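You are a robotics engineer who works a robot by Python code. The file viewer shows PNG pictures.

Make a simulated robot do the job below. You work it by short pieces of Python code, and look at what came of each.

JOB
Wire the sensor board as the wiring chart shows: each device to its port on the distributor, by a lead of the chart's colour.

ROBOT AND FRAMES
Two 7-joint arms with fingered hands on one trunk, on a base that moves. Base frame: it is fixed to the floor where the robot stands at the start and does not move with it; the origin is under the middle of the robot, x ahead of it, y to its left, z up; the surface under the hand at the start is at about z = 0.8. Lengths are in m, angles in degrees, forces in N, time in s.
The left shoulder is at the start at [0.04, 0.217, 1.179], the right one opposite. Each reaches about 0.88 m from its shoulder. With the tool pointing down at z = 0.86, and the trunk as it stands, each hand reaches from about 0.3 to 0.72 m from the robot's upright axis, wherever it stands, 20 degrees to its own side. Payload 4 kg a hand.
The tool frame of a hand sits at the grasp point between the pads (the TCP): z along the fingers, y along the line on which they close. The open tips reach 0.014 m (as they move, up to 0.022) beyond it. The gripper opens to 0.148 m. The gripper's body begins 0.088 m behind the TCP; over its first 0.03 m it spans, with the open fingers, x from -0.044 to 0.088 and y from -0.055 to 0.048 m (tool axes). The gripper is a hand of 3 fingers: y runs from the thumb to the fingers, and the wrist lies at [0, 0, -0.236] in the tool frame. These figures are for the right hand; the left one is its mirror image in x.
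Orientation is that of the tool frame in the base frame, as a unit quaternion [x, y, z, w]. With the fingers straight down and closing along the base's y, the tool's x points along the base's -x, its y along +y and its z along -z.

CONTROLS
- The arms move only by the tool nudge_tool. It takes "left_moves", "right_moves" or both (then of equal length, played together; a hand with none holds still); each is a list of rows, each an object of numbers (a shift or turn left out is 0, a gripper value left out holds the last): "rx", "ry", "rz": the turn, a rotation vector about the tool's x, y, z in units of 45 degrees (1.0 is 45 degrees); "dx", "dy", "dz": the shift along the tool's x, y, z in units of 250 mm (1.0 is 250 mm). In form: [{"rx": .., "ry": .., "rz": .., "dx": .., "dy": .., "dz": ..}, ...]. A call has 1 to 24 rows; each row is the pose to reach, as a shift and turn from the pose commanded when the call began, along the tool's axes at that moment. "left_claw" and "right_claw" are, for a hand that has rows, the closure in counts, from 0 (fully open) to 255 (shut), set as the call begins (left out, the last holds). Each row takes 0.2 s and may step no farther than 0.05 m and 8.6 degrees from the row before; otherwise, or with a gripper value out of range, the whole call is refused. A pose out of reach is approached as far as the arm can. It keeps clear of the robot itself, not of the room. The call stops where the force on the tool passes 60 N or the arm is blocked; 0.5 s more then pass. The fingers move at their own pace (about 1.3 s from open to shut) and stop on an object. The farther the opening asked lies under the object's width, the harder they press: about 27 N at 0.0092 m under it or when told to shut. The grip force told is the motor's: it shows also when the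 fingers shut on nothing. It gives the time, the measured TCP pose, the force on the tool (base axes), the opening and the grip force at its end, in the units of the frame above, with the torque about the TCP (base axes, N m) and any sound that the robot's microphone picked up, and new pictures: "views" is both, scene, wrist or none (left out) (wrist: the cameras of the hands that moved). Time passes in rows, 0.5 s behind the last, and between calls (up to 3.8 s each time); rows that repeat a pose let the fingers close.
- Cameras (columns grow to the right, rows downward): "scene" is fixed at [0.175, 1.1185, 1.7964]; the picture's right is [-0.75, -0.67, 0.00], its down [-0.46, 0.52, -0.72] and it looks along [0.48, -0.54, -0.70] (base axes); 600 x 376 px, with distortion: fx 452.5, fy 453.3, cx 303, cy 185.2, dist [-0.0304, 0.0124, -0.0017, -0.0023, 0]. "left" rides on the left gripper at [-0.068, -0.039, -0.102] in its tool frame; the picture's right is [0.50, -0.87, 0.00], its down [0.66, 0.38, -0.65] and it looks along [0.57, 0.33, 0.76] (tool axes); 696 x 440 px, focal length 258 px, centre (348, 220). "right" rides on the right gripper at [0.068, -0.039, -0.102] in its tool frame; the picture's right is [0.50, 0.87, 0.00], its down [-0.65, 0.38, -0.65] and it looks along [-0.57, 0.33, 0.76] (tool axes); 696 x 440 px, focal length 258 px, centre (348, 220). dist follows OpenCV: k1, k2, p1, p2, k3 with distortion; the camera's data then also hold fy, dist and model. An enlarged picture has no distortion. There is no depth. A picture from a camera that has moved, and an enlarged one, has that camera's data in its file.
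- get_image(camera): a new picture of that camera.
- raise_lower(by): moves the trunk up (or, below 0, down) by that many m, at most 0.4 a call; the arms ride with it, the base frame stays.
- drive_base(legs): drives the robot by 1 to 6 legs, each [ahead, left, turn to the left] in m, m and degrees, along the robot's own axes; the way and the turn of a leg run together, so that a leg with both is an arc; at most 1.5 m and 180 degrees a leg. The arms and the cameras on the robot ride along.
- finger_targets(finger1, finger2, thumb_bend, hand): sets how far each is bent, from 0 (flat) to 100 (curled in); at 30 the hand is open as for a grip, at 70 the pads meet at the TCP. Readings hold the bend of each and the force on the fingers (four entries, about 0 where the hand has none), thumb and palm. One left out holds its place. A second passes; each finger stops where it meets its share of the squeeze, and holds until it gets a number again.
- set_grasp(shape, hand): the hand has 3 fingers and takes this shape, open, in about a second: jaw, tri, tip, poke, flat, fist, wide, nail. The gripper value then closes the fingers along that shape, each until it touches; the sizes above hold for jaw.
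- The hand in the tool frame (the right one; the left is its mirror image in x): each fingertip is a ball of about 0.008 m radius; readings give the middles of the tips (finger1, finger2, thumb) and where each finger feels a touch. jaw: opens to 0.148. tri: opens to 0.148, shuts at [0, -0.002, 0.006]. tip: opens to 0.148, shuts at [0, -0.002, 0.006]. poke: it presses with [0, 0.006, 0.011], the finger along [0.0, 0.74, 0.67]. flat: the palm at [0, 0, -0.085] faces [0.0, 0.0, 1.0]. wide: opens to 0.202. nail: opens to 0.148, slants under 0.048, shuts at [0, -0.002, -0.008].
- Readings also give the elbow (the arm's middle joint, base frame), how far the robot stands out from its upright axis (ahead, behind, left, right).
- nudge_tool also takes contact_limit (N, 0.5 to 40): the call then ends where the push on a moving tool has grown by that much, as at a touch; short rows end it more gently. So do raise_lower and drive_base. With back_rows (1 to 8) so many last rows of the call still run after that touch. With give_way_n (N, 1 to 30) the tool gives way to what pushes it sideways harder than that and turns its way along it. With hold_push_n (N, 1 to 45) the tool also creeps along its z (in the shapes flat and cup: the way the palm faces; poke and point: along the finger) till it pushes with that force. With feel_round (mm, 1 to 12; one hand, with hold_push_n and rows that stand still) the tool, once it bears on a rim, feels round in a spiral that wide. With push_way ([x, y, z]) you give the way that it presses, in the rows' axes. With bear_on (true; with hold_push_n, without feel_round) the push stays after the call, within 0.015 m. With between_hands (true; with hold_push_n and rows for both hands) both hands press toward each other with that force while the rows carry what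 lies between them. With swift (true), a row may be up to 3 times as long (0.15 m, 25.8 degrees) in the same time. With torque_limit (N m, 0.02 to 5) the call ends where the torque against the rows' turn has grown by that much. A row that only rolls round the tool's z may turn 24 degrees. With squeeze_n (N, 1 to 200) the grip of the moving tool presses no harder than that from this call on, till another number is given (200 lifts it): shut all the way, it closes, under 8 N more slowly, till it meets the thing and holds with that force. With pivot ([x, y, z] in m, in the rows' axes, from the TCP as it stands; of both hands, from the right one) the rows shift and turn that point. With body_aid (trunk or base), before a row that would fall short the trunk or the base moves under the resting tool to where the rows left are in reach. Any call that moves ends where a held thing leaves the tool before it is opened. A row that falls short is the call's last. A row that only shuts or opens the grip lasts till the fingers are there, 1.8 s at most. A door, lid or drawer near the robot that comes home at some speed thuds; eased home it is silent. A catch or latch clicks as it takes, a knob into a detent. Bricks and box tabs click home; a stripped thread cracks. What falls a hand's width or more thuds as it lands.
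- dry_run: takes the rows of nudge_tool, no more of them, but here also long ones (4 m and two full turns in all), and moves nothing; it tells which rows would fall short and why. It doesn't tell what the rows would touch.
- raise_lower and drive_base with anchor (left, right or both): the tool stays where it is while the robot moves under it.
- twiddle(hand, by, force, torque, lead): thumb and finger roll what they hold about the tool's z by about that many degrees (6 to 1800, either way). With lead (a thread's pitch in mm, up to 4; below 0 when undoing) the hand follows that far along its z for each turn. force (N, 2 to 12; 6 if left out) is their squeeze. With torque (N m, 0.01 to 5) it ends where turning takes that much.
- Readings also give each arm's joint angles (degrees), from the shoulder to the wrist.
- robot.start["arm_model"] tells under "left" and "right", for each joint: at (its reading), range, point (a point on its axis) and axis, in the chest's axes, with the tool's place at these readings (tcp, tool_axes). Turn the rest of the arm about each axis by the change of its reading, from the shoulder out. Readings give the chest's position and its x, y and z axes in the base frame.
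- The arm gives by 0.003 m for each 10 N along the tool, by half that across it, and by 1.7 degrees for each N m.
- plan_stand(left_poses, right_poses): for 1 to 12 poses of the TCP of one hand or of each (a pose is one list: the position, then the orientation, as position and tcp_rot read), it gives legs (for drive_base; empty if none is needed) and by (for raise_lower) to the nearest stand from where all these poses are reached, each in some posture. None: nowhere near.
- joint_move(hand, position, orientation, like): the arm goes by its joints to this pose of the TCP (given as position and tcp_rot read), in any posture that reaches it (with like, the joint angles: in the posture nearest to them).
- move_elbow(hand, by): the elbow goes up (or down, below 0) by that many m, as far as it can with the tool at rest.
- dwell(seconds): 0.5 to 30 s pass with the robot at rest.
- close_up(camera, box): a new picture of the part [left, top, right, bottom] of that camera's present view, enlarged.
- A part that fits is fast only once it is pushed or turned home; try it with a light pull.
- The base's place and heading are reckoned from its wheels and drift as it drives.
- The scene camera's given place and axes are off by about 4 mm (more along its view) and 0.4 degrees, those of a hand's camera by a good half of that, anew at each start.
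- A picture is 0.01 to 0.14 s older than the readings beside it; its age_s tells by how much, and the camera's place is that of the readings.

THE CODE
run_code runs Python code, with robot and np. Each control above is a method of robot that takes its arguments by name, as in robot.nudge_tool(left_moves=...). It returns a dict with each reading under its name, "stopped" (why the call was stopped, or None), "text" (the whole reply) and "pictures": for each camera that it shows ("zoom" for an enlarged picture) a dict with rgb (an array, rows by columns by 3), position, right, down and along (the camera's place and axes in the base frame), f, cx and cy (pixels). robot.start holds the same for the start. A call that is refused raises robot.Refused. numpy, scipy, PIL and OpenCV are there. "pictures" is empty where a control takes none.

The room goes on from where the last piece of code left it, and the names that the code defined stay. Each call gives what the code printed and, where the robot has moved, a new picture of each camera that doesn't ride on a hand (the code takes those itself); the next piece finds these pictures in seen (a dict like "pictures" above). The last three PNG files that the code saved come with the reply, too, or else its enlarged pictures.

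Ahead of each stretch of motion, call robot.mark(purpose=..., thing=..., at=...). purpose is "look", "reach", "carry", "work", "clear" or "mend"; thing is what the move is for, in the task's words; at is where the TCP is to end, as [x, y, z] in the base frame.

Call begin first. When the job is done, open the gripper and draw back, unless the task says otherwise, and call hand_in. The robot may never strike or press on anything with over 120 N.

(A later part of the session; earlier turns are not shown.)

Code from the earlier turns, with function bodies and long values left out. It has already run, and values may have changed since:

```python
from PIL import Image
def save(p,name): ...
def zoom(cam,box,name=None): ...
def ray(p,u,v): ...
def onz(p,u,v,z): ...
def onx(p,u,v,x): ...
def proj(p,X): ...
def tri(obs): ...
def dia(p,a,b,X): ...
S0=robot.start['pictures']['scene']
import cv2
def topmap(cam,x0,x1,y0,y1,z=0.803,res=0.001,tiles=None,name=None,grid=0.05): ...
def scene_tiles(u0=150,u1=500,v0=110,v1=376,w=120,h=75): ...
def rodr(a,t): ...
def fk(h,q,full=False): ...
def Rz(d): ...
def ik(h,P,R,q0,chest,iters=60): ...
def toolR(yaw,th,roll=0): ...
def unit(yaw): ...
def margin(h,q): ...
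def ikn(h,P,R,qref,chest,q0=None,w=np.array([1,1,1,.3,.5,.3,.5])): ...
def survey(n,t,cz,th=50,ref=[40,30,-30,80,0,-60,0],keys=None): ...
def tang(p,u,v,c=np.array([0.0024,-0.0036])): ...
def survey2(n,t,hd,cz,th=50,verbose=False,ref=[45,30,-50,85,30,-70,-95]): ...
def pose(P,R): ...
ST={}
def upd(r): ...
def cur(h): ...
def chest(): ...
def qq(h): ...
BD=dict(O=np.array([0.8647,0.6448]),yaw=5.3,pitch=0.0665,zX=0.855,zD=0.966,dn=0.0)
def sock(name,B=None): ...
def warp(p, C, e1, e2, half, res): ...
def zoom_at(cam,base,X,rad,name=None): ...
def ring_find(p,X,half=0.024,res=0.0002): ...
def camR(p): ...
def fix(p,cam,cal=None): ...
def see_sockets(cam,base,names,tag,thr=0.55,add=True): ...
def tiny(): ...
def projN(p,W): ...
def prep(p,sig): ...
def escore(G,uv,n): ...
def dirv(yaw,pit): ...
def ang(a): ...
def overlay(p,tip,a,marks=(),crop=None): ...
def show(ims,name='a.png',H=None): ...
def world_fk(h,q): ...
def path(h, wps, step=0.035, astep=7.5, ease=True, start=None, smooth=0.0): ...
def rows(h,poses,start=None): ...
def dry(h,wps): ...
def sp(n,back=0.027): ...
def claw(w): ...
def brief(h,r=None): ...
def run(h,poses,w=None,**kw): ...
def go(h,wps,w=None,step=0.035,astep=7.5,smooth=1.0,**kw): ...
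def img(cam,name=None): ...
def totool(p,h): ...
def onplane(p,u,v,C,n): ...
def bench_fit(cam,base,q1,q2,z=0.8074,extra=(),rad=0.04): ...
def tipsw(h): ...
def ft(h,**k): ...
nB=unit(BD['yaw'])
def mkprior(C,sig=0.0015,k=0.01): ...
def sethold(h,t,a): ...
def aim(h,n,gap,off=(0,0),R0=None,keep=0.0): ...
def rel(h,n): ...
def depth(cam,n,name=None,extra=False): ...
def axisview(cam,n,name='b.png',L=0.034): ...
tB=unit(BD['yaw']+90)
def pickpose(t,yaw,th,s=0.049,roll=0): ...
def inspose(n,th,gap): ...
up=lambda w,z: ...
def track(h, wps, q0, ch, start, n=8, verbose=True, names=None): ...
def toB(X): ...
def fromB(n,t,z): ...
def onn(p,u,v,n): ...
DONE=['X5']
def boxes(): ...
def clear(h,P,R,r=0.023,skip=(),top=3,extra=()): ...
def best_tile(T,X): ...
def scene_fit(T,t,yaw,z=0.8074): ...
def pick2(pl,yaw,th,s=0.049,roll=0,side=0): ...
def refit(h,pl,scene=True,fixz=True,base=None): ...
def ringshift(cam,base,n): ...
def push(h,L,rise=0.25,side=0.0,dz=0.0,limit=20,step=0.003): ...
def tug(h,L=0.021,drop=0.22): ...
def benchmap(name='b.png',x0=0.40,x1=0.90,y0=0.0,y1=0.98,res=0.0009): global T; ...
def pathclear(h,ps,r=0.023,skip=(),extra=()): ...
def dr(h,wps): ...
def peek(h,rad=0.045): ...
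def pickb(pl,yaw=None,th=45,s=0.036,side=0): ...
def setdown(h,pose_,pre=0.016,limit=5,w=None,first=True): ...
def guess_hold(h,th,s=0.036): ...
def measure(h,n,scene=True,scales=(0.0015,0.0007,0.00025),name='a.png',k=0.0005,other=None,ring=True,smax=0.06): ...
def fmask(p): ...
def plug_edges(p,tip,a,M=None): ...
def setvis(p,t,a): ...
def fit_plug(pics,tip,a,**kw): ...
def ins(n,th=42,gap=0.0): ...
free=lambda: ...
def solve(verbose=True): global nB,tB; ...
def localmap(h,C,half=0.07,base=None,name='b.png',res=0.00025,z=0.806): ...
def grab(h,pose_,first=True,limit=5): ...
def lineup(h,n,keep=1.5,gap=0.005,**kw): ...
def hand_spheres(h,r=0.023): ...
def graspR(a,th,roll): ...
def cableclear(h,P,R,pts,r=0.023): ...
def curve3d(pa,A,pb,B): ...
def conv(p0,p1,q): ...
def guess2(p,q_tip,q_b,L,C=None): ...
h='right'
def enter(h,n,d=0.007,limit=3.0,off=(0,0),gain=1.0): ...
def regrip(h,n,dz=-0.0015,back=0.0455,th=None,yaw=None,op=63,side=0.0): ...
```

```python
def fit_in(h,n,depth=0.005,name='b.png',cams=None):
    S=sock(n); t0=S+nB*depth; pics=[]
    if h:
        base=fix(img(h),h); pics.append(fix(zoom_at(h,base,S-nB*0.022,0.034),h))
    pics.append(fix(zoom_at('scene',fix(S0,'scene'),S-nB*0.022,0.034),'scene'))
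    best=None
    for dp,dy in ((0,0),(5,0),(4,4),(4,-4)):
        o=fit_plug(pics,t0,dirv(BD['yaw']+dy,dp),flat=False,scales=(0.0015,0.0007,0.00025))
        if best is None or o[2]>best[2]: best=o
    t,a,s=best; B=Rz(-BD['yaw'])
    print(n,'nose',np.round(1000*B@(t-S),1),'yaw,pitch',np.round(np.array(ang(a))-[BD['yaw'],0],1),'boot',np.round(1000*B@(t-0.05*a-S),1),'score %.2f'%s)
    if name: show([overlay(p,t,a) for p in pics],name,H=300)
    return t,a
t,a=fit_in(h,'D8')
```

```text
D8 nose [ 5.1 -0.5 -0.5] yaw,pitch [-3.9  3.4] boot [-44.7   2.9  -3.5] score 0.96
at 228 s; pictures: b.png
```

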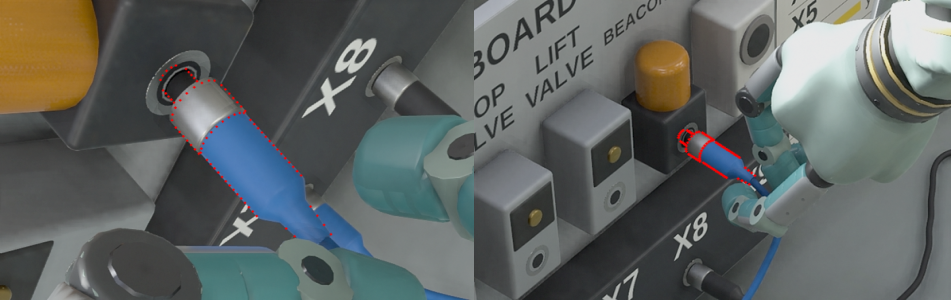

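```python
P,Rm=cur(h)
r=run(h,[(P+tB*0.0022+[0,0,-0.0035],Rm)])
ft(h,finger1=80,finger2=80)
print(np.round(1000*(tipsw(h)[:2]-sock('D8'))@Rz(BD['yaw']),1).tolist())
t,a=fit_in(h,'D8')
```

```text
right t=228.9 stop: None P [0.8228 0.4383 0.9724] yaw/pit 5.2 -4.9 F [0.1, -0.8, -0.6] w 0.0167 grip 0.1 ff [0.0, 0.0, 0.0, 0.0, 0.0, 0.0] q [122, 41, -118, 106, -136, 88, 64] el [0.6145, 0.1506, 1.2004]
   ! right joints allow a turn about the tool's z of: [130.0, -250.0]
right t=230.1 P [0.8216 0.4377 0.974 ] F [-4.0, -1.0, -1.3] ff [9.4, 7.3, 0.1, 0.0, 0.0, 0.1] grip 8.3 tips [[0.0083, 0.0001, -0.0002], [-0.0086, 0.0011, 0.0001], [0.0, 0.0205, -0.0219]] [72.0, 72.0, 91.0] z [0.9741 0.9732 0.9776] ['right_touch: [[0.0028, -0.0007, 0.0006], [-0.0026, -0.0005, 0.0025], -]']
[[-48.7, -5.7, 3.9], [-49.3, 11.2, 3.0]]
D8 nose [4.1 0.1 0.4] yaw,pitch [-2.3 -2.1] boot [-45.8   2.1   2.3] score 0.96
at 230 s; pictures: scene, b.png
```

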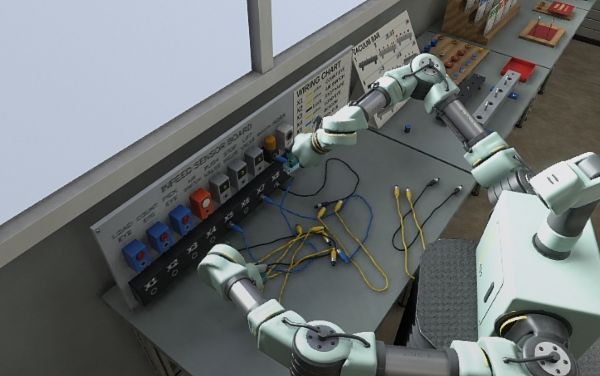

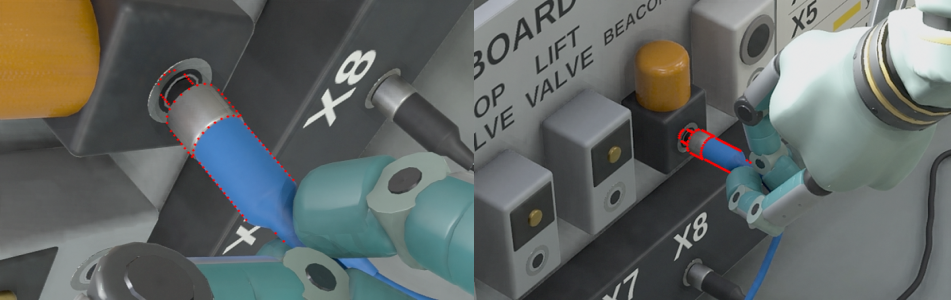

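```python
r=push(h,0.021,rise=0.2,side=-0.0015,dz=-0.0015,limit=20)
print([l for l in r['text'].split('\n') if 'sound' in l or 'heard' in l])
t,a=fit_in(h,'D8',depth=0.009); show([axisview(h,'D8',None),axisview('scene','D8',None)],H=230)
```

```text
right t=232.2 stop: None P [0.8359 0.4386 0.9744] yaw/pit 4.7 -5.8 F [-17.4, -2.9, -2.0] w 0.0122 grip 13.7 ff [14.7, 12.7, 0.1, 0.0, 0.0, 0.0] q [121, 40, -118, 102, -134, 87, 61] el [0.6148, 0.1581, 1.1973]
   ! right_touch: [[0.0035, 0.0055, 0.0013], [-0.002, 0.0053, 0.0001], -]
   ! right joints allow a turn about the tool's z of: [130.0, -240.0]
   ! heard: snap
   F(n,t,z) [-17.6  -1.4  -2. ] [[0.0092, 0.007, 0.0008], [-0.0076, 0.0073, -0.0003]]
['heard: snap']
D8 nose [11.3 -0.5  1.1] yaw,pitch [-2.   1.4] boot [-38.7   1.3  -0.1] score 0.72
at 233 s; pictures: scene, b.png, a.png
```

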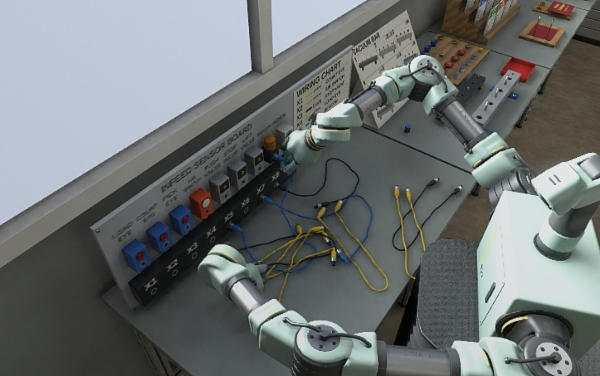

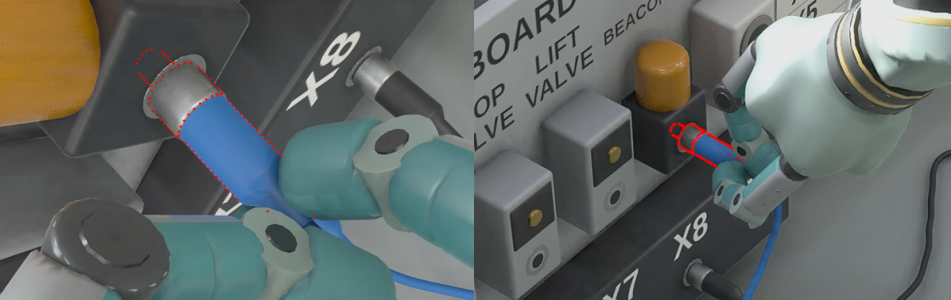

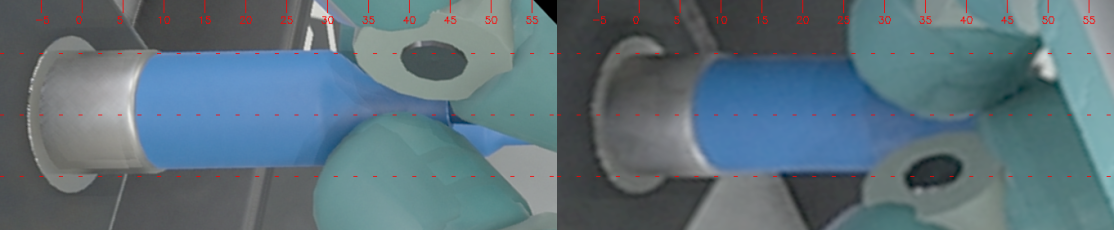

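```python
def release(h,L=0.010,drop=0.12,op=62):
    P,Rm=cur(h); r=run(h,[(P-nB*s*L+[0,0,-drop*s*L],Rm) for s in (0.55,1)])
    print('   F(n,t,z)',np.round(Rz(-BD['yaw'])@np.array(ST[h+'_force']),1))
    ft(h,finger1=op,finger2=op)
robot.mark(purpose='clear',thing='blue plug seated in the BEACON',at=(cur(h)[0]-nB*0.05).tolist())
release(h); DONE.append('D8')
show([axisview(h,'D8',None),axisview('scene','D8',None)],H=230)
benchmap('b.png',0.42,0.92,0.25,0.98,res=0.0007)
```

```text
right t=233.5 stop: None P [0.8325 0.4379 0.9721] yaw/pit 4.8 -5.5 F [-4.3, -1.0, -2.2] w 0.0151 grip 11.0 ff [11.2, 10.8, 0.1, 0.0, 0.1, 0.1] q [121, 41, -118, 104, -135, 88, 62] el [0.612, 0.1542, 1.2]
   ! right_touch: [[0.0037, 0.0018, -0.0006], [-0.0034, 0.0015, 0.0001], -]
   ! right joints allow a turn about the tool's z of: [130.0, -250.0]
   F(n,t,z) [-4.4 -0.6 -2.2]
right t=235.1 P [0.8348 0.4374 0.9737] F [0.2, 0.2, 0.7] ff [0.1, 0.0, 0.0, 0.0, 0.0, 0.0] grip 0.1 tips [[0.0196, 0.0128, 0.0064], [-0.0203, 0.0105, 0.0065], [0.0002, 0.0196, -0.0213]] [62.0, 62.0, 89.0] z [0.9605 0.962  0.9775] []
at 235 s; pictures: scene, a.png, b.png
```

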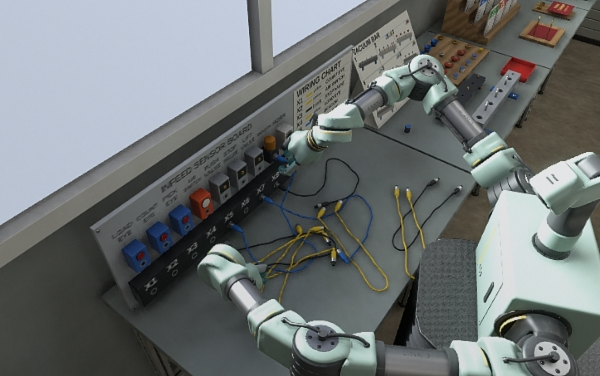

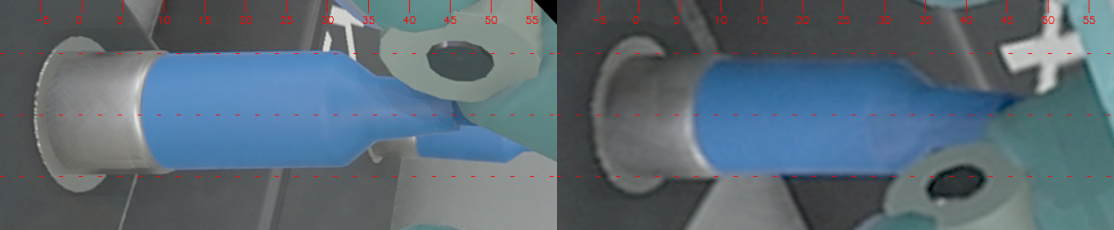

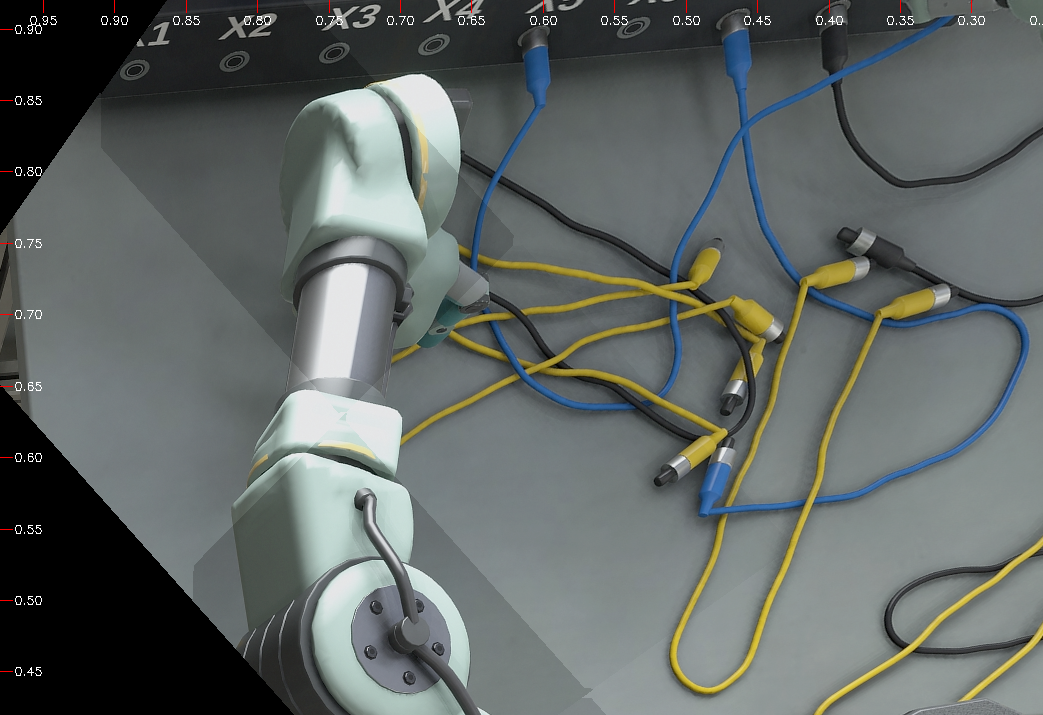

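```python
pl=img('left','a.png'); pr=img('right','b.png')
zoom('scene',[150,230,330,350],'c.png')
```

```text
at 235 s; pictures: a.png, b.png, c.png
```

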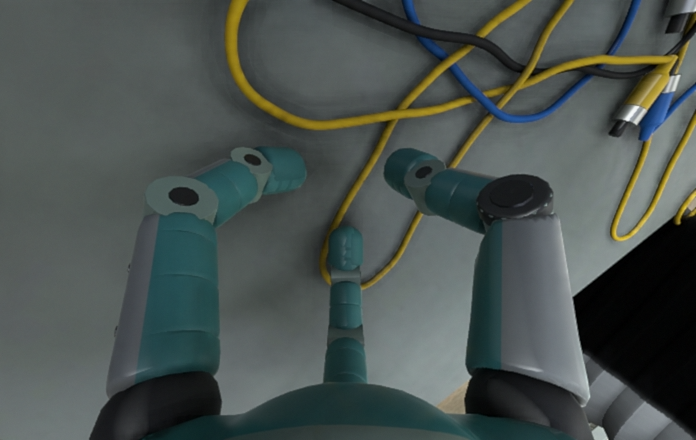

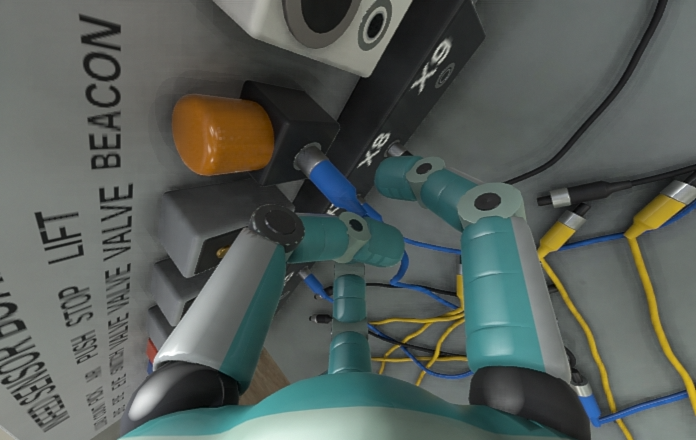

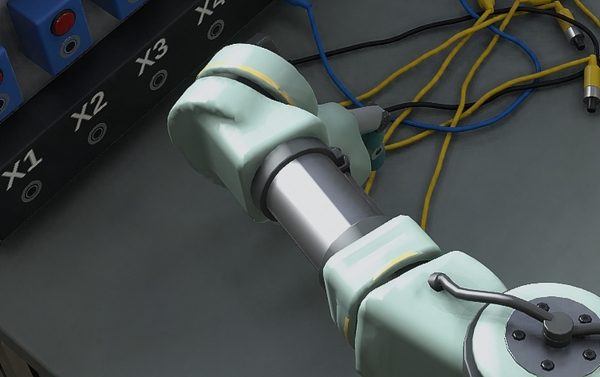

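```python
bf=fix(pr,'right')
pz=fix(zoom('right',[270,250,440,390],'a.png'),'right')
for uv in ((312,318),(330,319),(303,270),(325,297)): print(uv,onz(bf,*uv,0.8074))
topmap('right',0.55,0.90,0.45,0.90,z=0.804,res=0.0006,tiles=[bf],name='b.png')
```

```text
(312, 318) [0.7957 0.7561 0.8074]
(330, 319) [0.777  0.7184 0.8074]
(303, 270) [0.8649 0.7    0.8074]
(325, 297) [0.8089 0.696  0.8074]
at 235 s; pictures: a.png, b.png
```

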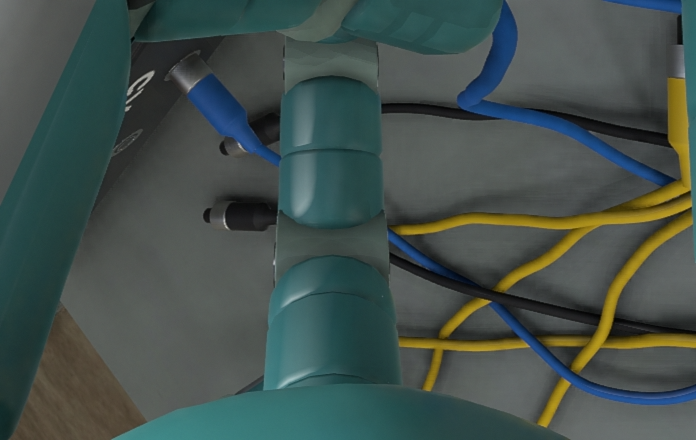

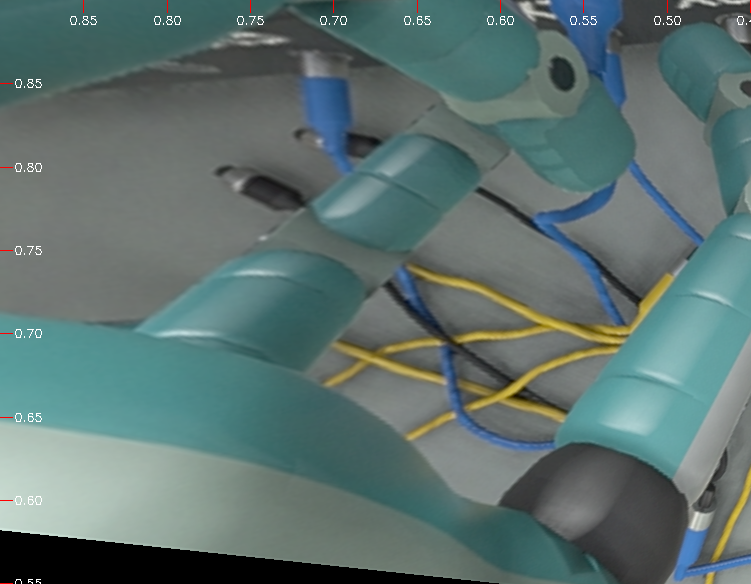

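```python
def big(p,name,g=0.7,k=1.6):
    im=np.clip((np.asarray(p['rgb'])/255.)**g*255,0,255).astype(np.uint8); Image.fromarray(cv2.resize(im,None,fx=k,fy=k,interpolation=cv2.INTER_CUBIC)).save(name)
big(zoom_at('scene',fix(S0,'scene'),np.array([0.675,0.485,0.81]),0.075),'a.png')
big(zoom_at('scene',fix(S0,'scene'),np.array([0.67,0.59,0.81]),0.075),'b.png')
big(zoom('left',[380,0,696,200]),'c.png',k=1.4)
```

```text
at 235 s; pictures: a.png, b.png, c.png
```

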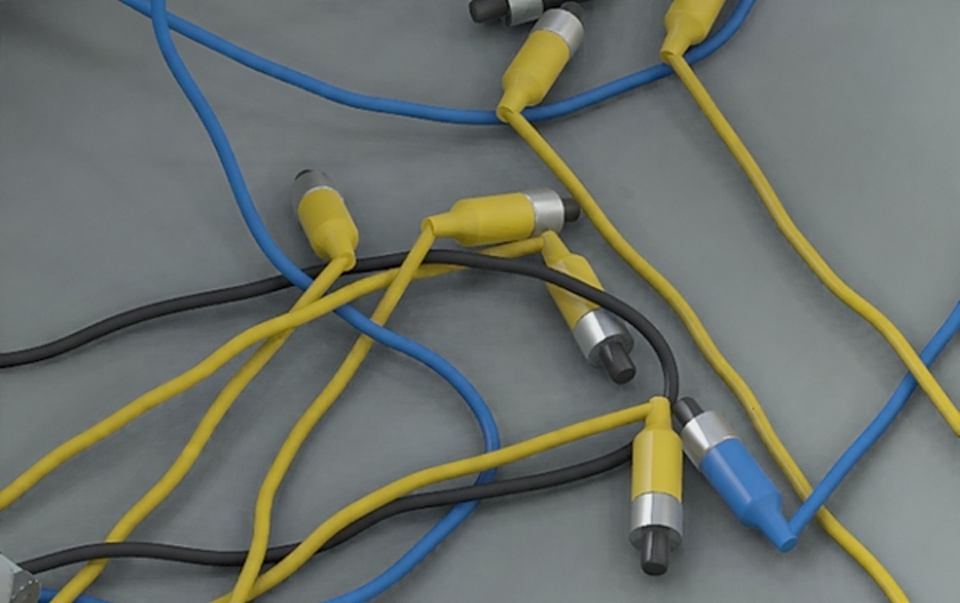

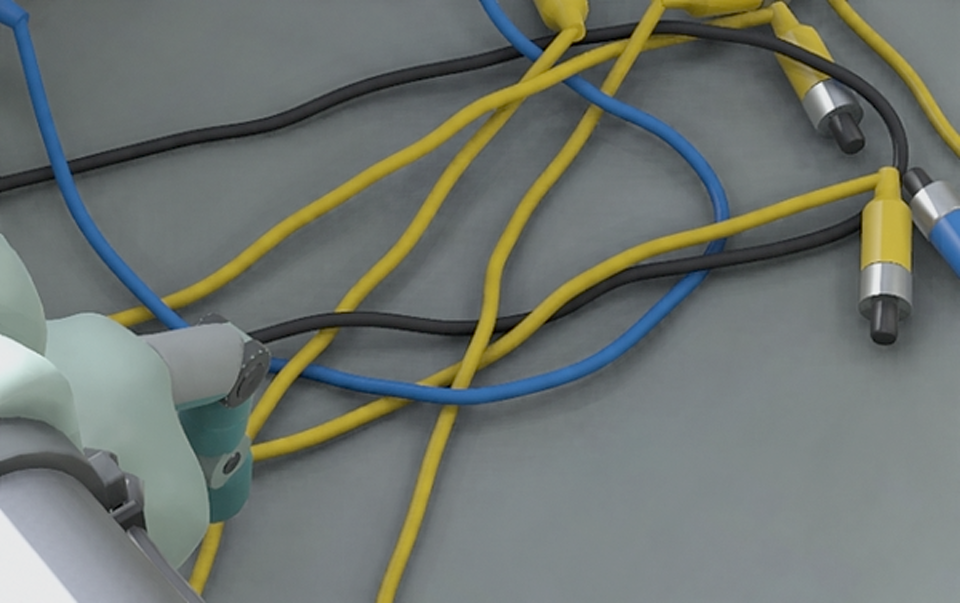

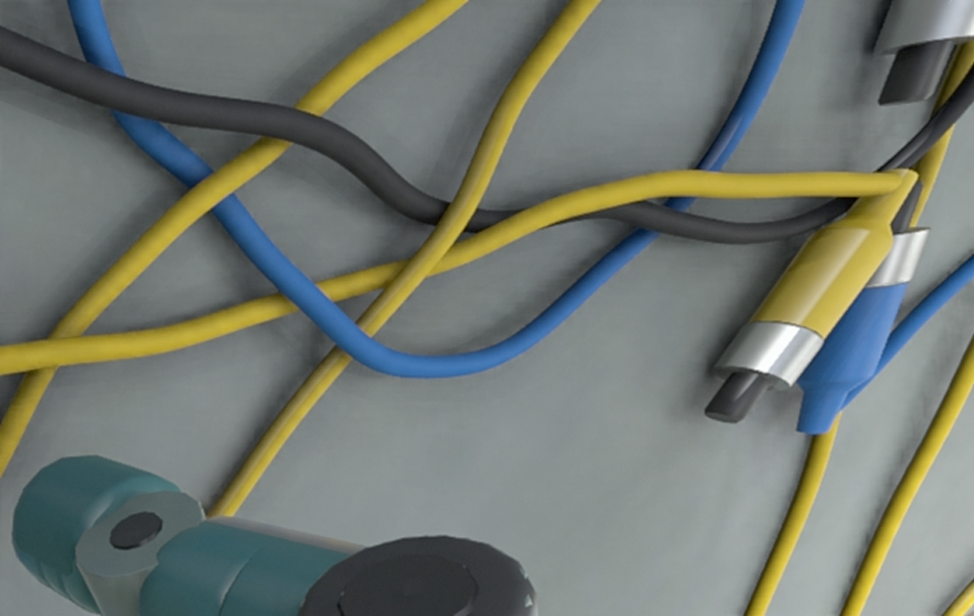

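```python
pz=fix(zoom_at('scene',fix(S0,'scene'),np.array([0.675,0.485,0.81]),0.075),'scene')
n_=onz(pz,305/1.6,180/1.6,0.805); b_=onz(pz,345/1.6,262/1.6,0.817); print(n_,b_,np.linalg.norm(n_-b_))
a=(n_-b_)/np.linalg.norm(n_-b_)
pz2=fix(zoom_at('scene',fix(S0,'scene'),(n_+b_)/2,0.04),'scene')
t,a,s=fit_plug([pz2],n_,a,flat=False,scales=(0.002,0.001,0.0005)); print(t,ang(a),s)
P1=(t,a); show([overlay(pz2,t,a)],'a.png')
for nm,uv,z in (('P2 boot',(428,225),0.813),('P2 nose',(578,209),0.806),('P3 boot',(548,235),0.807),('P3 nose',(622,372),0.807),('P4 boot',(660,400),0.808),('P4 nose',(655,566),0.807),('C2 nose',(685,405),0.807),('C2 boot',(788,545),0.807)):
    print(nm,onz(pz,uv[0]/1.6,uv[1]/1.6,z))
```

```text
[0.7491 0.4804 0.805 ] [0.7123 0.504  0.817 ] 0.045272814494578754
[0.7487 0.4766 0.7953] (np.float64(-37.97763348356846), np.float64(-27.761539200124698)) 0.4835196880787414
P2 boot [0.7057 0.4743 0.813 ]
P2 nose [0.68   0.4347 0.806 ]
P3 boot [0.6797 0.4493 0.807 ]
P3 nose [0.6308 0.4748 0.807 ]
P4 boot [0.6158 0.4761 0.808 ]
P4 nose [0.5811 0.5219 0.807 ]
C2 nose [0.6098 0.472  0.807 ]
C2 boot [0.5578 0.4914 0.807 ]
at 235 s; pictures: a.png
```

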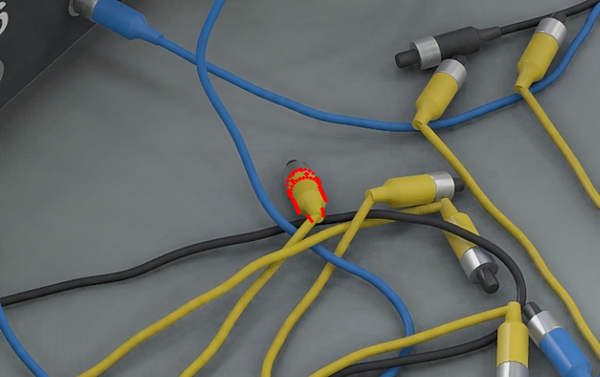

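```python
n_=onz(pz,305/1.6,180/1.6,0.804)
for z in np.arange(0.81,0.84,0.001):
    b_=onz(pz,345/1.6,262/1.6,z)
    if np.linalg.norm(n_-b_)>0.0567: break
P1=(n_,(n_-b_)/np.linalg.norm(n_-b_)); print(P1,ang(P1[1]))
def pick3(pl,th=42,s=0.035,yaw=None,ty=0.004):
    y,p=ang(pl[1]); R=toolR(y if yaw is None else yaw,th+p); return pl[0]-s*pl[1]-R@np.array([0,ty,0.007]),R
g=pick3(P1,46); P,Rm=cur(h)
w1=(P-nB*0.012+[0,0,0.022],Rm); w2=(np.array([0.755,0.435,0.975]),toolR(-12,32)); hov=(g[0]+[-0.008,-0.004,0.05],g[1])
print(g[0],dr(h,[w1,w2,hov,g]))
robot.mark(purpose='reach',thing='yellow plug for port X6',at=g[0].tolist())
r=go(h,[w1,w2,hov],step=0.025,astep=6)
p=img(h,'a.png')
bf=fix(p,h); pics=[fix(zoom_at(h,bf,P1[0]-0.025*P1[1],0.04),h)]
show([overlay(pics[0],*P1)],'b.png')
```

```text
(array([0.7497, 0.4798, 0.804 ]), array([ 0.7462, -0.5314, -0.401 ])) (np.float64(-35.45666492377306), np.float64(-23.637787575350764))
every row is in reach
[0.7244 0.4978 0.826 ] True
right t=238.0 stop: None P [0.7156 0.4917 0.8761] yaw/pit -35.3 -22.2 F [-0.5, 0.5, -0.5] w 0.0165 grip 0.1 ff [0.1, 0.0, 0.1, 0.0, 0.1, 0.1] q [110, 24, -113, 98, -125, 108, 99] el [0.6302, 0.2713, 1.1645]
   ! right joints allow a turn about the tool's z of: [100.0, -280.0]
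at 238 s; pictures: scene, a.png, b.png
```

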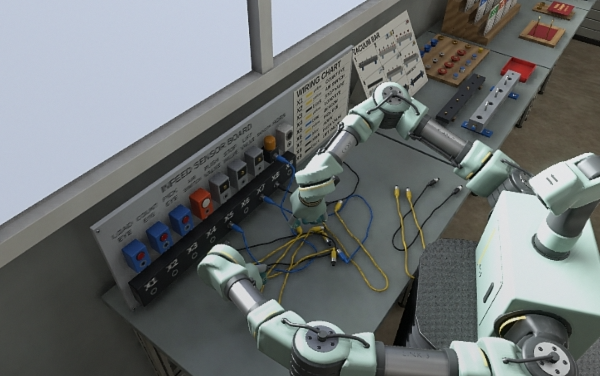

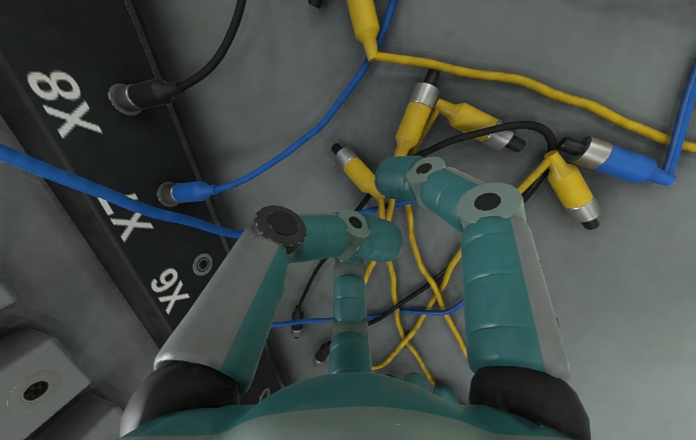

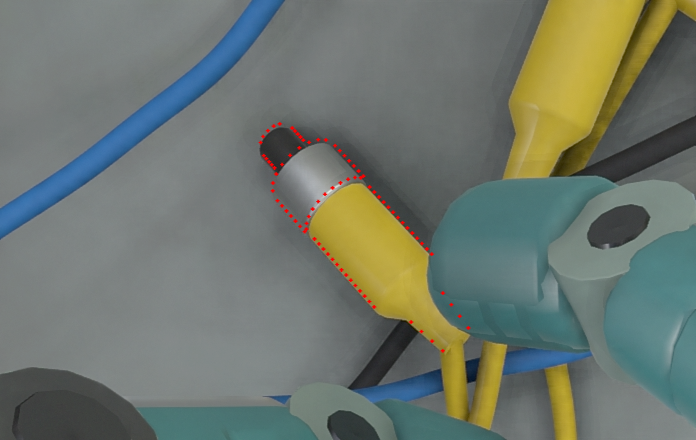

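```python
t,a,s=fit_plug([pics[0],pz2],*P1,flat=False,scales=(0.0012,0.0006,0.0003)); print(t,ang(a),s)
P1=(t,a); show([overlay(pics[0],t,a),overlay(pz2,t,a)],'b.png',H=330)
g=pick3(P1,44); print(g[0],clear(h,*g,r=0.02), [np.round(g[0]+g[1]@np.array(x),4) for x in ST[h+'_fingertips']])
```

```text
[0.7491 0.48   0.8062] (np.float64(-35.8176910419647), np.float64(-21.932022445060742)) 0.9377308041817833
[0.7236 0.4984 0.8272] ['f11-bench 27', 'f21-bench 27', 'th0-bench 29'] [array([0.7059, 0.4868, 0.8181]), array([0.7296, 0.5191, 0.8173]), array([0.7043, 0.5128, 0.836 ])]
at 238 s; pictures: b.png
```

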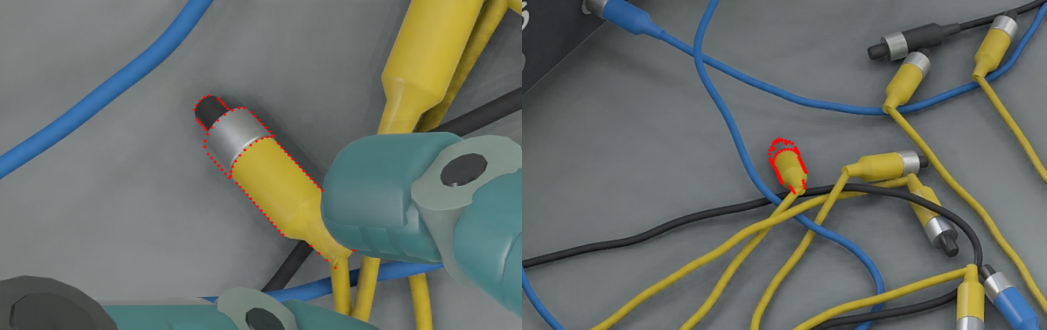

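```python
def ray(p,u,v):
    d=np.array(p['along'])+(u-p['cx'])/p['f']*np.array(p['right'])+(v-p['cy'])/p['f']*np.array(p['down']); return np.array(p['position']),d/np.linalg.norm(d)
def cross_curve(p1,uv,p2,poly,zs=np.arange(0.80,0.99,0.0005)):
    poly=np.array(poly,float); Q=np.vstack([np.linspace(poly[i],poly[i+1],30) for i in range(len(poly)-1)]); best=None
    for z in zs:
        X=onz(p1,*uv,z); d=np.linalg.norm(Q-proj(p2,X),axis=1).min()
        if best is None or d<best[0]: best=(d,X)
    return best
poly=[(222,0),(205,45),(203,75),(215,115),(235,165),(258,203),(290,232),(330,262),(370,285),(400,312),(410,350)]
def inplug(X,pl):
    y=ang(pl[1])[0]; d=X-pl[0]; return np.round([-(d@unit(y))*1000,d@unit(y+90)*1000,X[2]*1000-800],1)
for uv in ((60,175),(150,207),(235,234),(365,211),(400,204)):
    d,X=cross_curve(bf,uv,pz2,poly); print(uv,round(d,1),X,inplug(X,P1))
for uv,z in (((235,165),0.84),((258,203),0.83),((290,232),0.825)): print(inplug(onz(pz2,*uv,z),P1))
```

```text
Traceback (most recent call last):
  File "code141", line 13, in <module>
    d,X=cross_curve(bf,uv,pz2,poly); print(uv,round(d,1),X,inplug(X,P1))
        ~~~~~~~~~~~^^^^^^^^^^^^^^^^
  File "code141", line 6, in cross_curve
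    X=onz(p1,*uv,z); d=np.linalg.norm(Q-proj(p2,X),axis=1).min()
  File "code3", line 6, in onz
    d=ray(p,u,v); o=np.array(p['position']); return o+d*(z-o[2])/d[2]
                                                      ~^^~~~~~~~
TypeError: can't multiply sequence by non-int of type 'numpy.float64'
at 238 s; pictures: none, as the robot has not moved
```

```python
def ray(p,u,v):
    d=np.array(p['along'])+np.array(p['right'])*(u-p['cx'])/p['f']+np.array(p['down'])*(v-p['cy'])/p.get('fy',p['f'])
    return d/np.linalg.norm(d)
for uv in ((60,175),(150,207),(235,234),(365,211),(400,204)):
    d,X=cross_curve(bf,uv,pz2,poly,zs=np.arange(0.80,0.93,0.0005)); print(uv,round(d,1),X,inplug(X,P1))
for uv,z in (((235,165),0.84),((258,203),0.83),((290,232),0.825)): print(inplug(onz(pz2,*uv,z),P1))
```

```text
(60, 175) 104.8 [0.8191 0.4664 0.9295] [-64.7  29.9 129.5]
(150, 207) 39.0 [0.7931 0.4836 0.9175] [-33.6  28.6 117.5]
(235, 234) 0.4 [0.7768 0.5104 0.8915] [-4.6 40.9 91.5]
(365, 211) 0.3 [0.7209 0.522  0.824 ] [47.4 17.6 24. ]
(400, 204) 0.5 [0.6973 0.5182 0.8145] [64.3  0.7 14.5]
[23.4 32.9 40. ]
[39.9 25.5 30. ]
[56.  13.7 25. ]
at 238 s; pictures: none, as the robot has not moved
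```

```python
g=pick3(P1,46,s=0.030); g=up(g,-0.002)
r=go(h,[up(g,0.02),g],step=0.012,contact_limit=4)
def refit3(h,pl,name='b.png',scene=True,alts=((0,0),(4,0),(8,0),(-4,0))):
    bf=fix(img(h),h); c=pl[0]-0.025*pl[1]; pics=[fix(zoom_at(h,bf,c,0.035),h)]
    if scene: pics.append(fix(zoom_at('scene',fix(S0,'scene'),c,0.04),'scene'))
    best=None; y,p_=ang(pl[1])
    for dp,dy in alts:
        o=fit_plug(pics,pl[0],dirv(y+dy,p_+dp),flat=False,scales=(0.002,0.001,0.0004))
        if best is None or o[2]>best[2]: best=o
    t,a,s=best; print('plug',t,np.round(ang(a),1),'score %.2f'%s); show([overlay(q,t,a) for q in pics],name,H=330)
    P,Rm=cur(h); tp=np.array(ST[h+'_fingertips']); C=P+Rm@np.array([(tp[0,0]+tp[1,0])/2,0.004,0.007]); d=C-t
    print('   pinch would be at s %.1f, off'%(-d@a*1000),np.round(1000*Rz(-ang(a)[0])@(d-(d@a)*a),1),'th %.0f'%np.degrees(np.arcsin((Rm.T@a)[2])))
    return t,a
P1n=refit3(h,P1); print(tipsw(h))
```

```text
right t=240.6 stop: None P [0.7253 0.4973 0.8242] yaw/pit -35.9 -21.4 F [0.8, -1.9, 3.8] w 0.0174 grip 1.0 ff [0.3, 0.0, 0.0, 0.0, 0.0, 0.1] q [104, 22, -114, 95, -129, 104, 102] el [0.6389, 0.2818, 1.1293]
   ! right_touch: [[0.0287, 0.0153, 0.0072], -, -]
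   ! right joints allow a turn about the tool's z of: [90.0, -280.0]
plug [0.7274 0.519  0.7709] [ 19.5 -47.4] score 0.76
   pinch would be at s 40.1, off [ 17.1 -19.2  15.7] th 56
[[0.7077 0.4856 0.8148]
 [0.731  0.5167 0.8143]
 [0.7056 0.512  0.8342]]
at 241 s; pictures: scene, b.png
```

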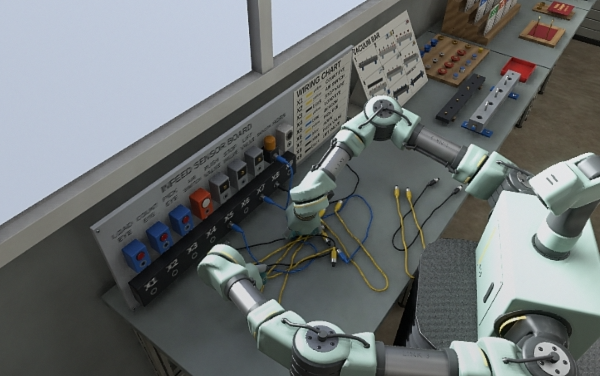

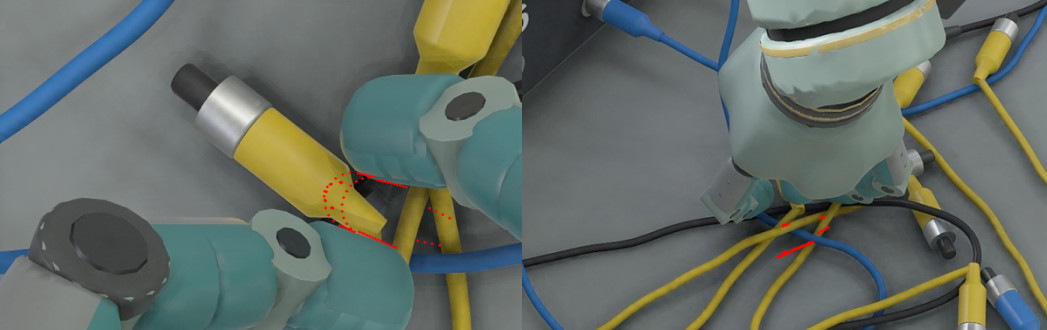

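```python
bf=fix(img(h,'a.png'),h); pq=fix(zoom_at(h,bf,P1[0]-0.025*P1[1],0.035),h); k=440/330
n_=onz(pq,183*k,78*k,0.8065); b_=onz(pq,378*k,228*k,0.811); print(n_,b_,np.linalg.norm(n_-b_))
t,a,s=fit_plug([pq],n_,(n_-b_)/np.linalg.norm(n_-b_),flat=False,scales=(0.001,0.0006,0.0003)); print(t,ang(a),s,t-0.0567*a)
show([overlay(pq,t,a)],'b.png'); P1n=(t,a)
for X in tipsw(h): print(inplug(X,P1n))
```

```text
[0.7517 0.4776 0.8065] [0.7061 0.5077 0.811 ] 0.05486800790717457
[0.7517 0.4763 0.8087] (np.float64(-35.7409887282354), np.float64(-1.0515279290276422)) 0.5981592162115681 [0.7057 0.5094 0.8097]
[ 41.1 -18.1  14.8]
[40.4 20.7 14.3]
[58.3  2.1 34.2]
at 241 s; pictures: a.png, b.png
```

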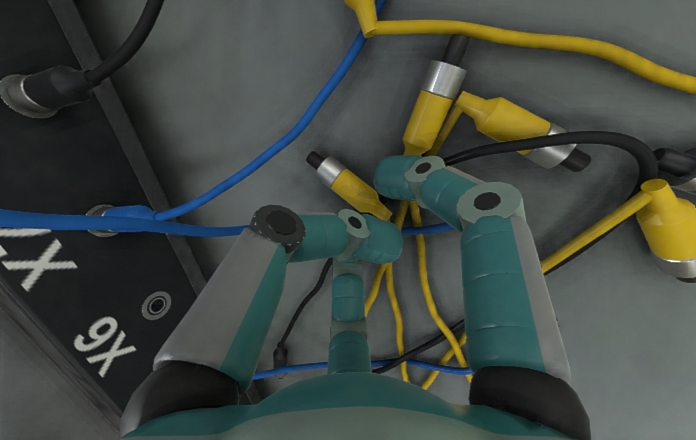

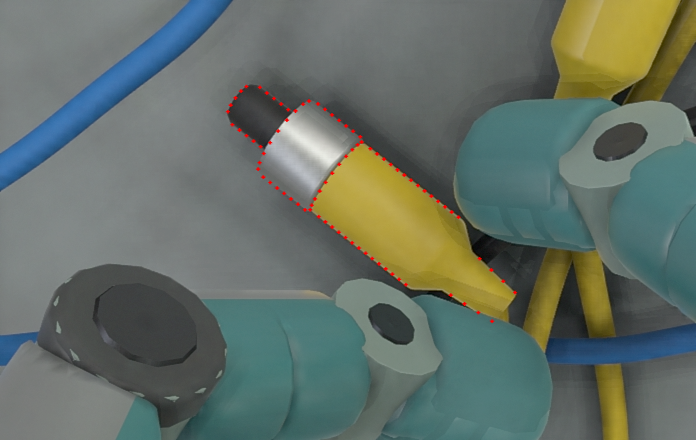

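```python
print(ST['right_force'],ST['right_torque'],ST['right_fingertips'],ST['right_bend'])
F=np.array(ST['right_force']); M=np.array(ST['right_torque']); r0=np.cross(F,M)/(F@F); P,Rm=cur(h)
for k in (-0.02,0,0.02): X=P+r0+k*F/np.linalg.norm(F); print(X,inplug(X,P1n))
big(zoom_at('scene',fix(S0,'scene'),np.array([0.75,0.50,0.87]),0.12),'a.png',k=1.4)
big(zoom_at('scene',fix(S0,'scene'),np.array([0.715,0.51,0.81]),0.045),'b.png',k=1.2)
```

```text
[0.8, -1.9, 3.8] [0.0, 0.04, -0.02] [[0.0198, 0.0105, 0.0056], [-0.019, 0.0102, 0.0064], [-0.0004, 0.0185, -0.019]] [62.0, 63.0, 90.0]
[0.7155 0.5069 0.8083] [47.3  3.8  8.3]
[0.7192 0.4982 0.8259] [39.2 -1.2 25.9]
[0.7229 0.4894 0.8435] [31.  -6.2 43.5]
at 241 s; pictures: a.png, b.png
```

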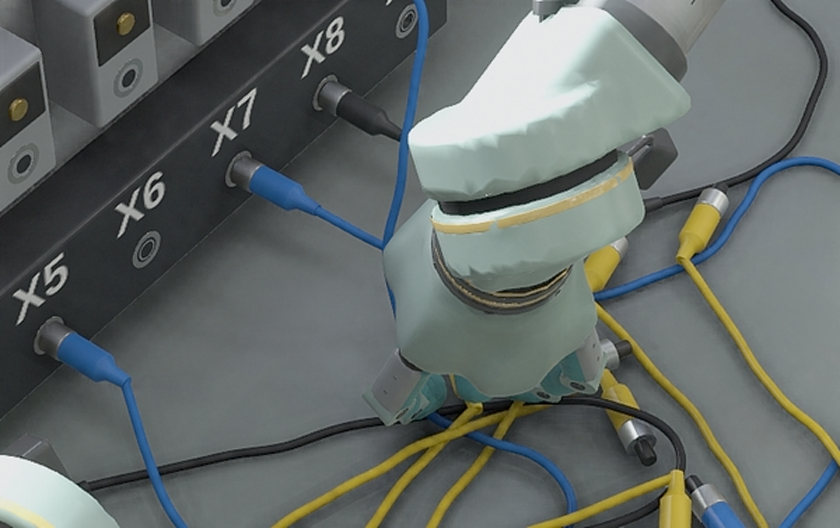

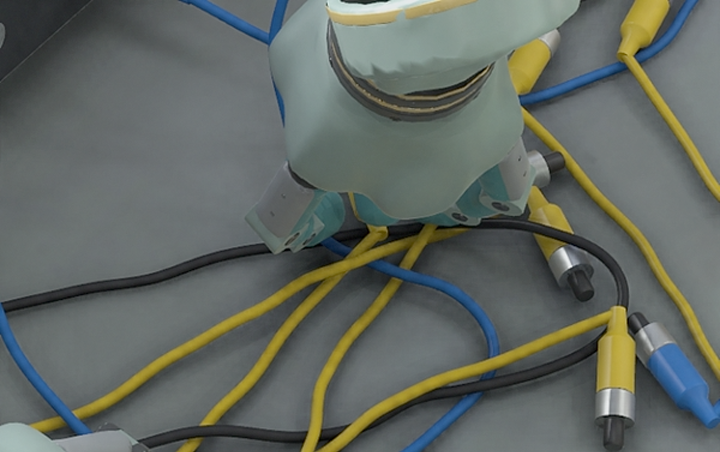

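```python
pl_=(np.r_[P1n[0][:2],0.8078],unit(-35.7))
g=pickb(pl_,-35.7,38,s=0.030); P,Rm=cur(h)
r=go(h,[up(g,0.007)],step=0.008,astep=5)
r=go(h,[up(g,-0.001)],step=0.004,contact_limit=4)
for X in tipsw(h): print(inplug(X,pl_))
bf=fix(img(h),h); pq=fix(zoom_at(h,bf,P1n[0]-0.025*P1n[1],0.035),h)
t,a,s=fit_plug([pq],*pl_,scales=(0.001,0.0006,0.0003)); print(t,ang(a),s); show([overlay(pq,t,a)],'b.png'); P1n=(t,a)
for X in tipsw(h): print(inplug(X,P1n))
```

```text
right t=241.9 stop: None P [0.7299 0.4944 0.8265] yaw/pit -35.4 -6.9 F [-0.3, 0.5, 2.9] w 0.0161 grip 0.1 ff [0.0, 0.1, 0.0, 0.1, 0.0, 0.0] q [106, 15, -122, 97, -137, 110, 107] el [0.6293, 0.3291, 1.1402]
   ! right joints allow a turn about the tool's z of: [80.0, -290.0]
right t=243.3 stop: stopped in row 4 (right hand): the force on the tool changed by as much as was asked; the commanded pose now lies on the row's line, as far along as the tool got P [0.7284 0.4941 0.8254] yaw/pit -35.2 -7.1 F [-1.1, 0.5, 3.9] w 0.0173 grip 0.1 ff [0.0, 0.1, 0.1, 0.0, 0.0, 0.0] q [106, 15, -122, 97, -137, 110, 108] el [0.6293, 0.3291, 1.1402]
   ! right joints allow a turn about the tool's z of: [80.0, -290.0]
   ! stopped in row 4 (right hand): the force on the tool changed by as much as was asked; the commanded pose now lies on the row's line, as far along as the tool got
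[ 34.5 -18.9  13.8]
[32.8 19.5 16.1]
[55.6  1.  29. ]
[0.7528 0.4793 0.8078] (np.float64(-36.268325764676455), np.float64(0.0)) 0.381645419394466
[ 33.4 -22.3  13.8]
[32.2 16.1 16.1]
[54.7 -2.6 29. ]
at 243 s; pictures: scene, b.png
```

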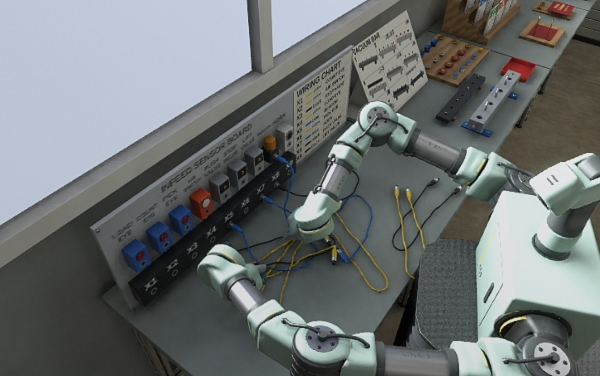

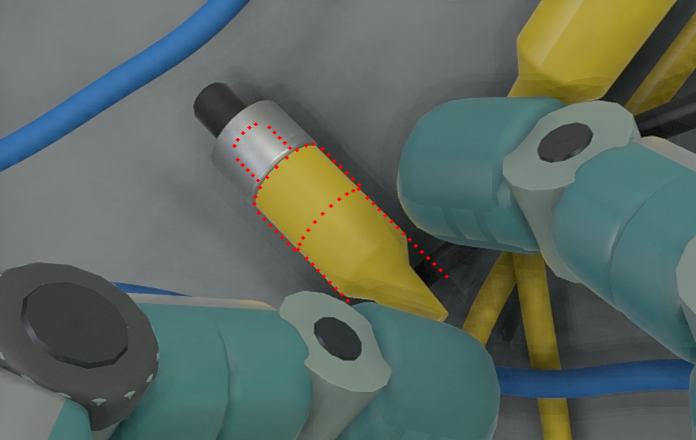

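```python
best=None
for zb in (0.809,0.814,0.82):
    n_=onz(pq,208,97,0.8065); b_=onz(pq,432,318,zb)
    o=fit_plug([pq],n_,(n_-b_)/np.linalg.norm(n_-b_),flat=False,scales=(0.001,0.0006,0.0003)); print(zb,np.linalg.norm(n_-b_),o[0],ang(o[1]),o[2])
    if best is None or o[2]>best[2]: best=o
t,a,s=best; P1n=(t,a); show([overlay(pq,t,a)],'b.png')
for X in tipsw(h): print(inplug(X,P1n))
print(t-0.032*a)
img(h,'a.png'); big(zoom_at('scene',fix(S0,'scene'),np.array([0.715,0.51,0.81]),0.045),'c.png',k=1.2)
```

```text
0.809 0.05490540562734915 [0.7618 0.4732 0.8073] (np.float64(-35.41984335769392), np.float64(-0.8862653536691945)) 0.5793473236548832
0.814 0.05613502633155527 [0.7616 0.4732 0.8073] (np.float64(-35.123490250183806), np.float64(-1.5333983564546207)) 0.5800676193181751
0.82 0.05833996724618854 [0.7618 0.4732 0.8073] (np.float64(-35.44586965169363), np.float64(-0.9670597570279282)) 0.5794889138695793
[ 44.6 -21.8  13.8]
[42.5 16.6 16.1]
[65.5 -1.6 29. ]
[0.7355 0.4916 0.8082]
at 243 s; pictures: b.png, a.png, c.png
```

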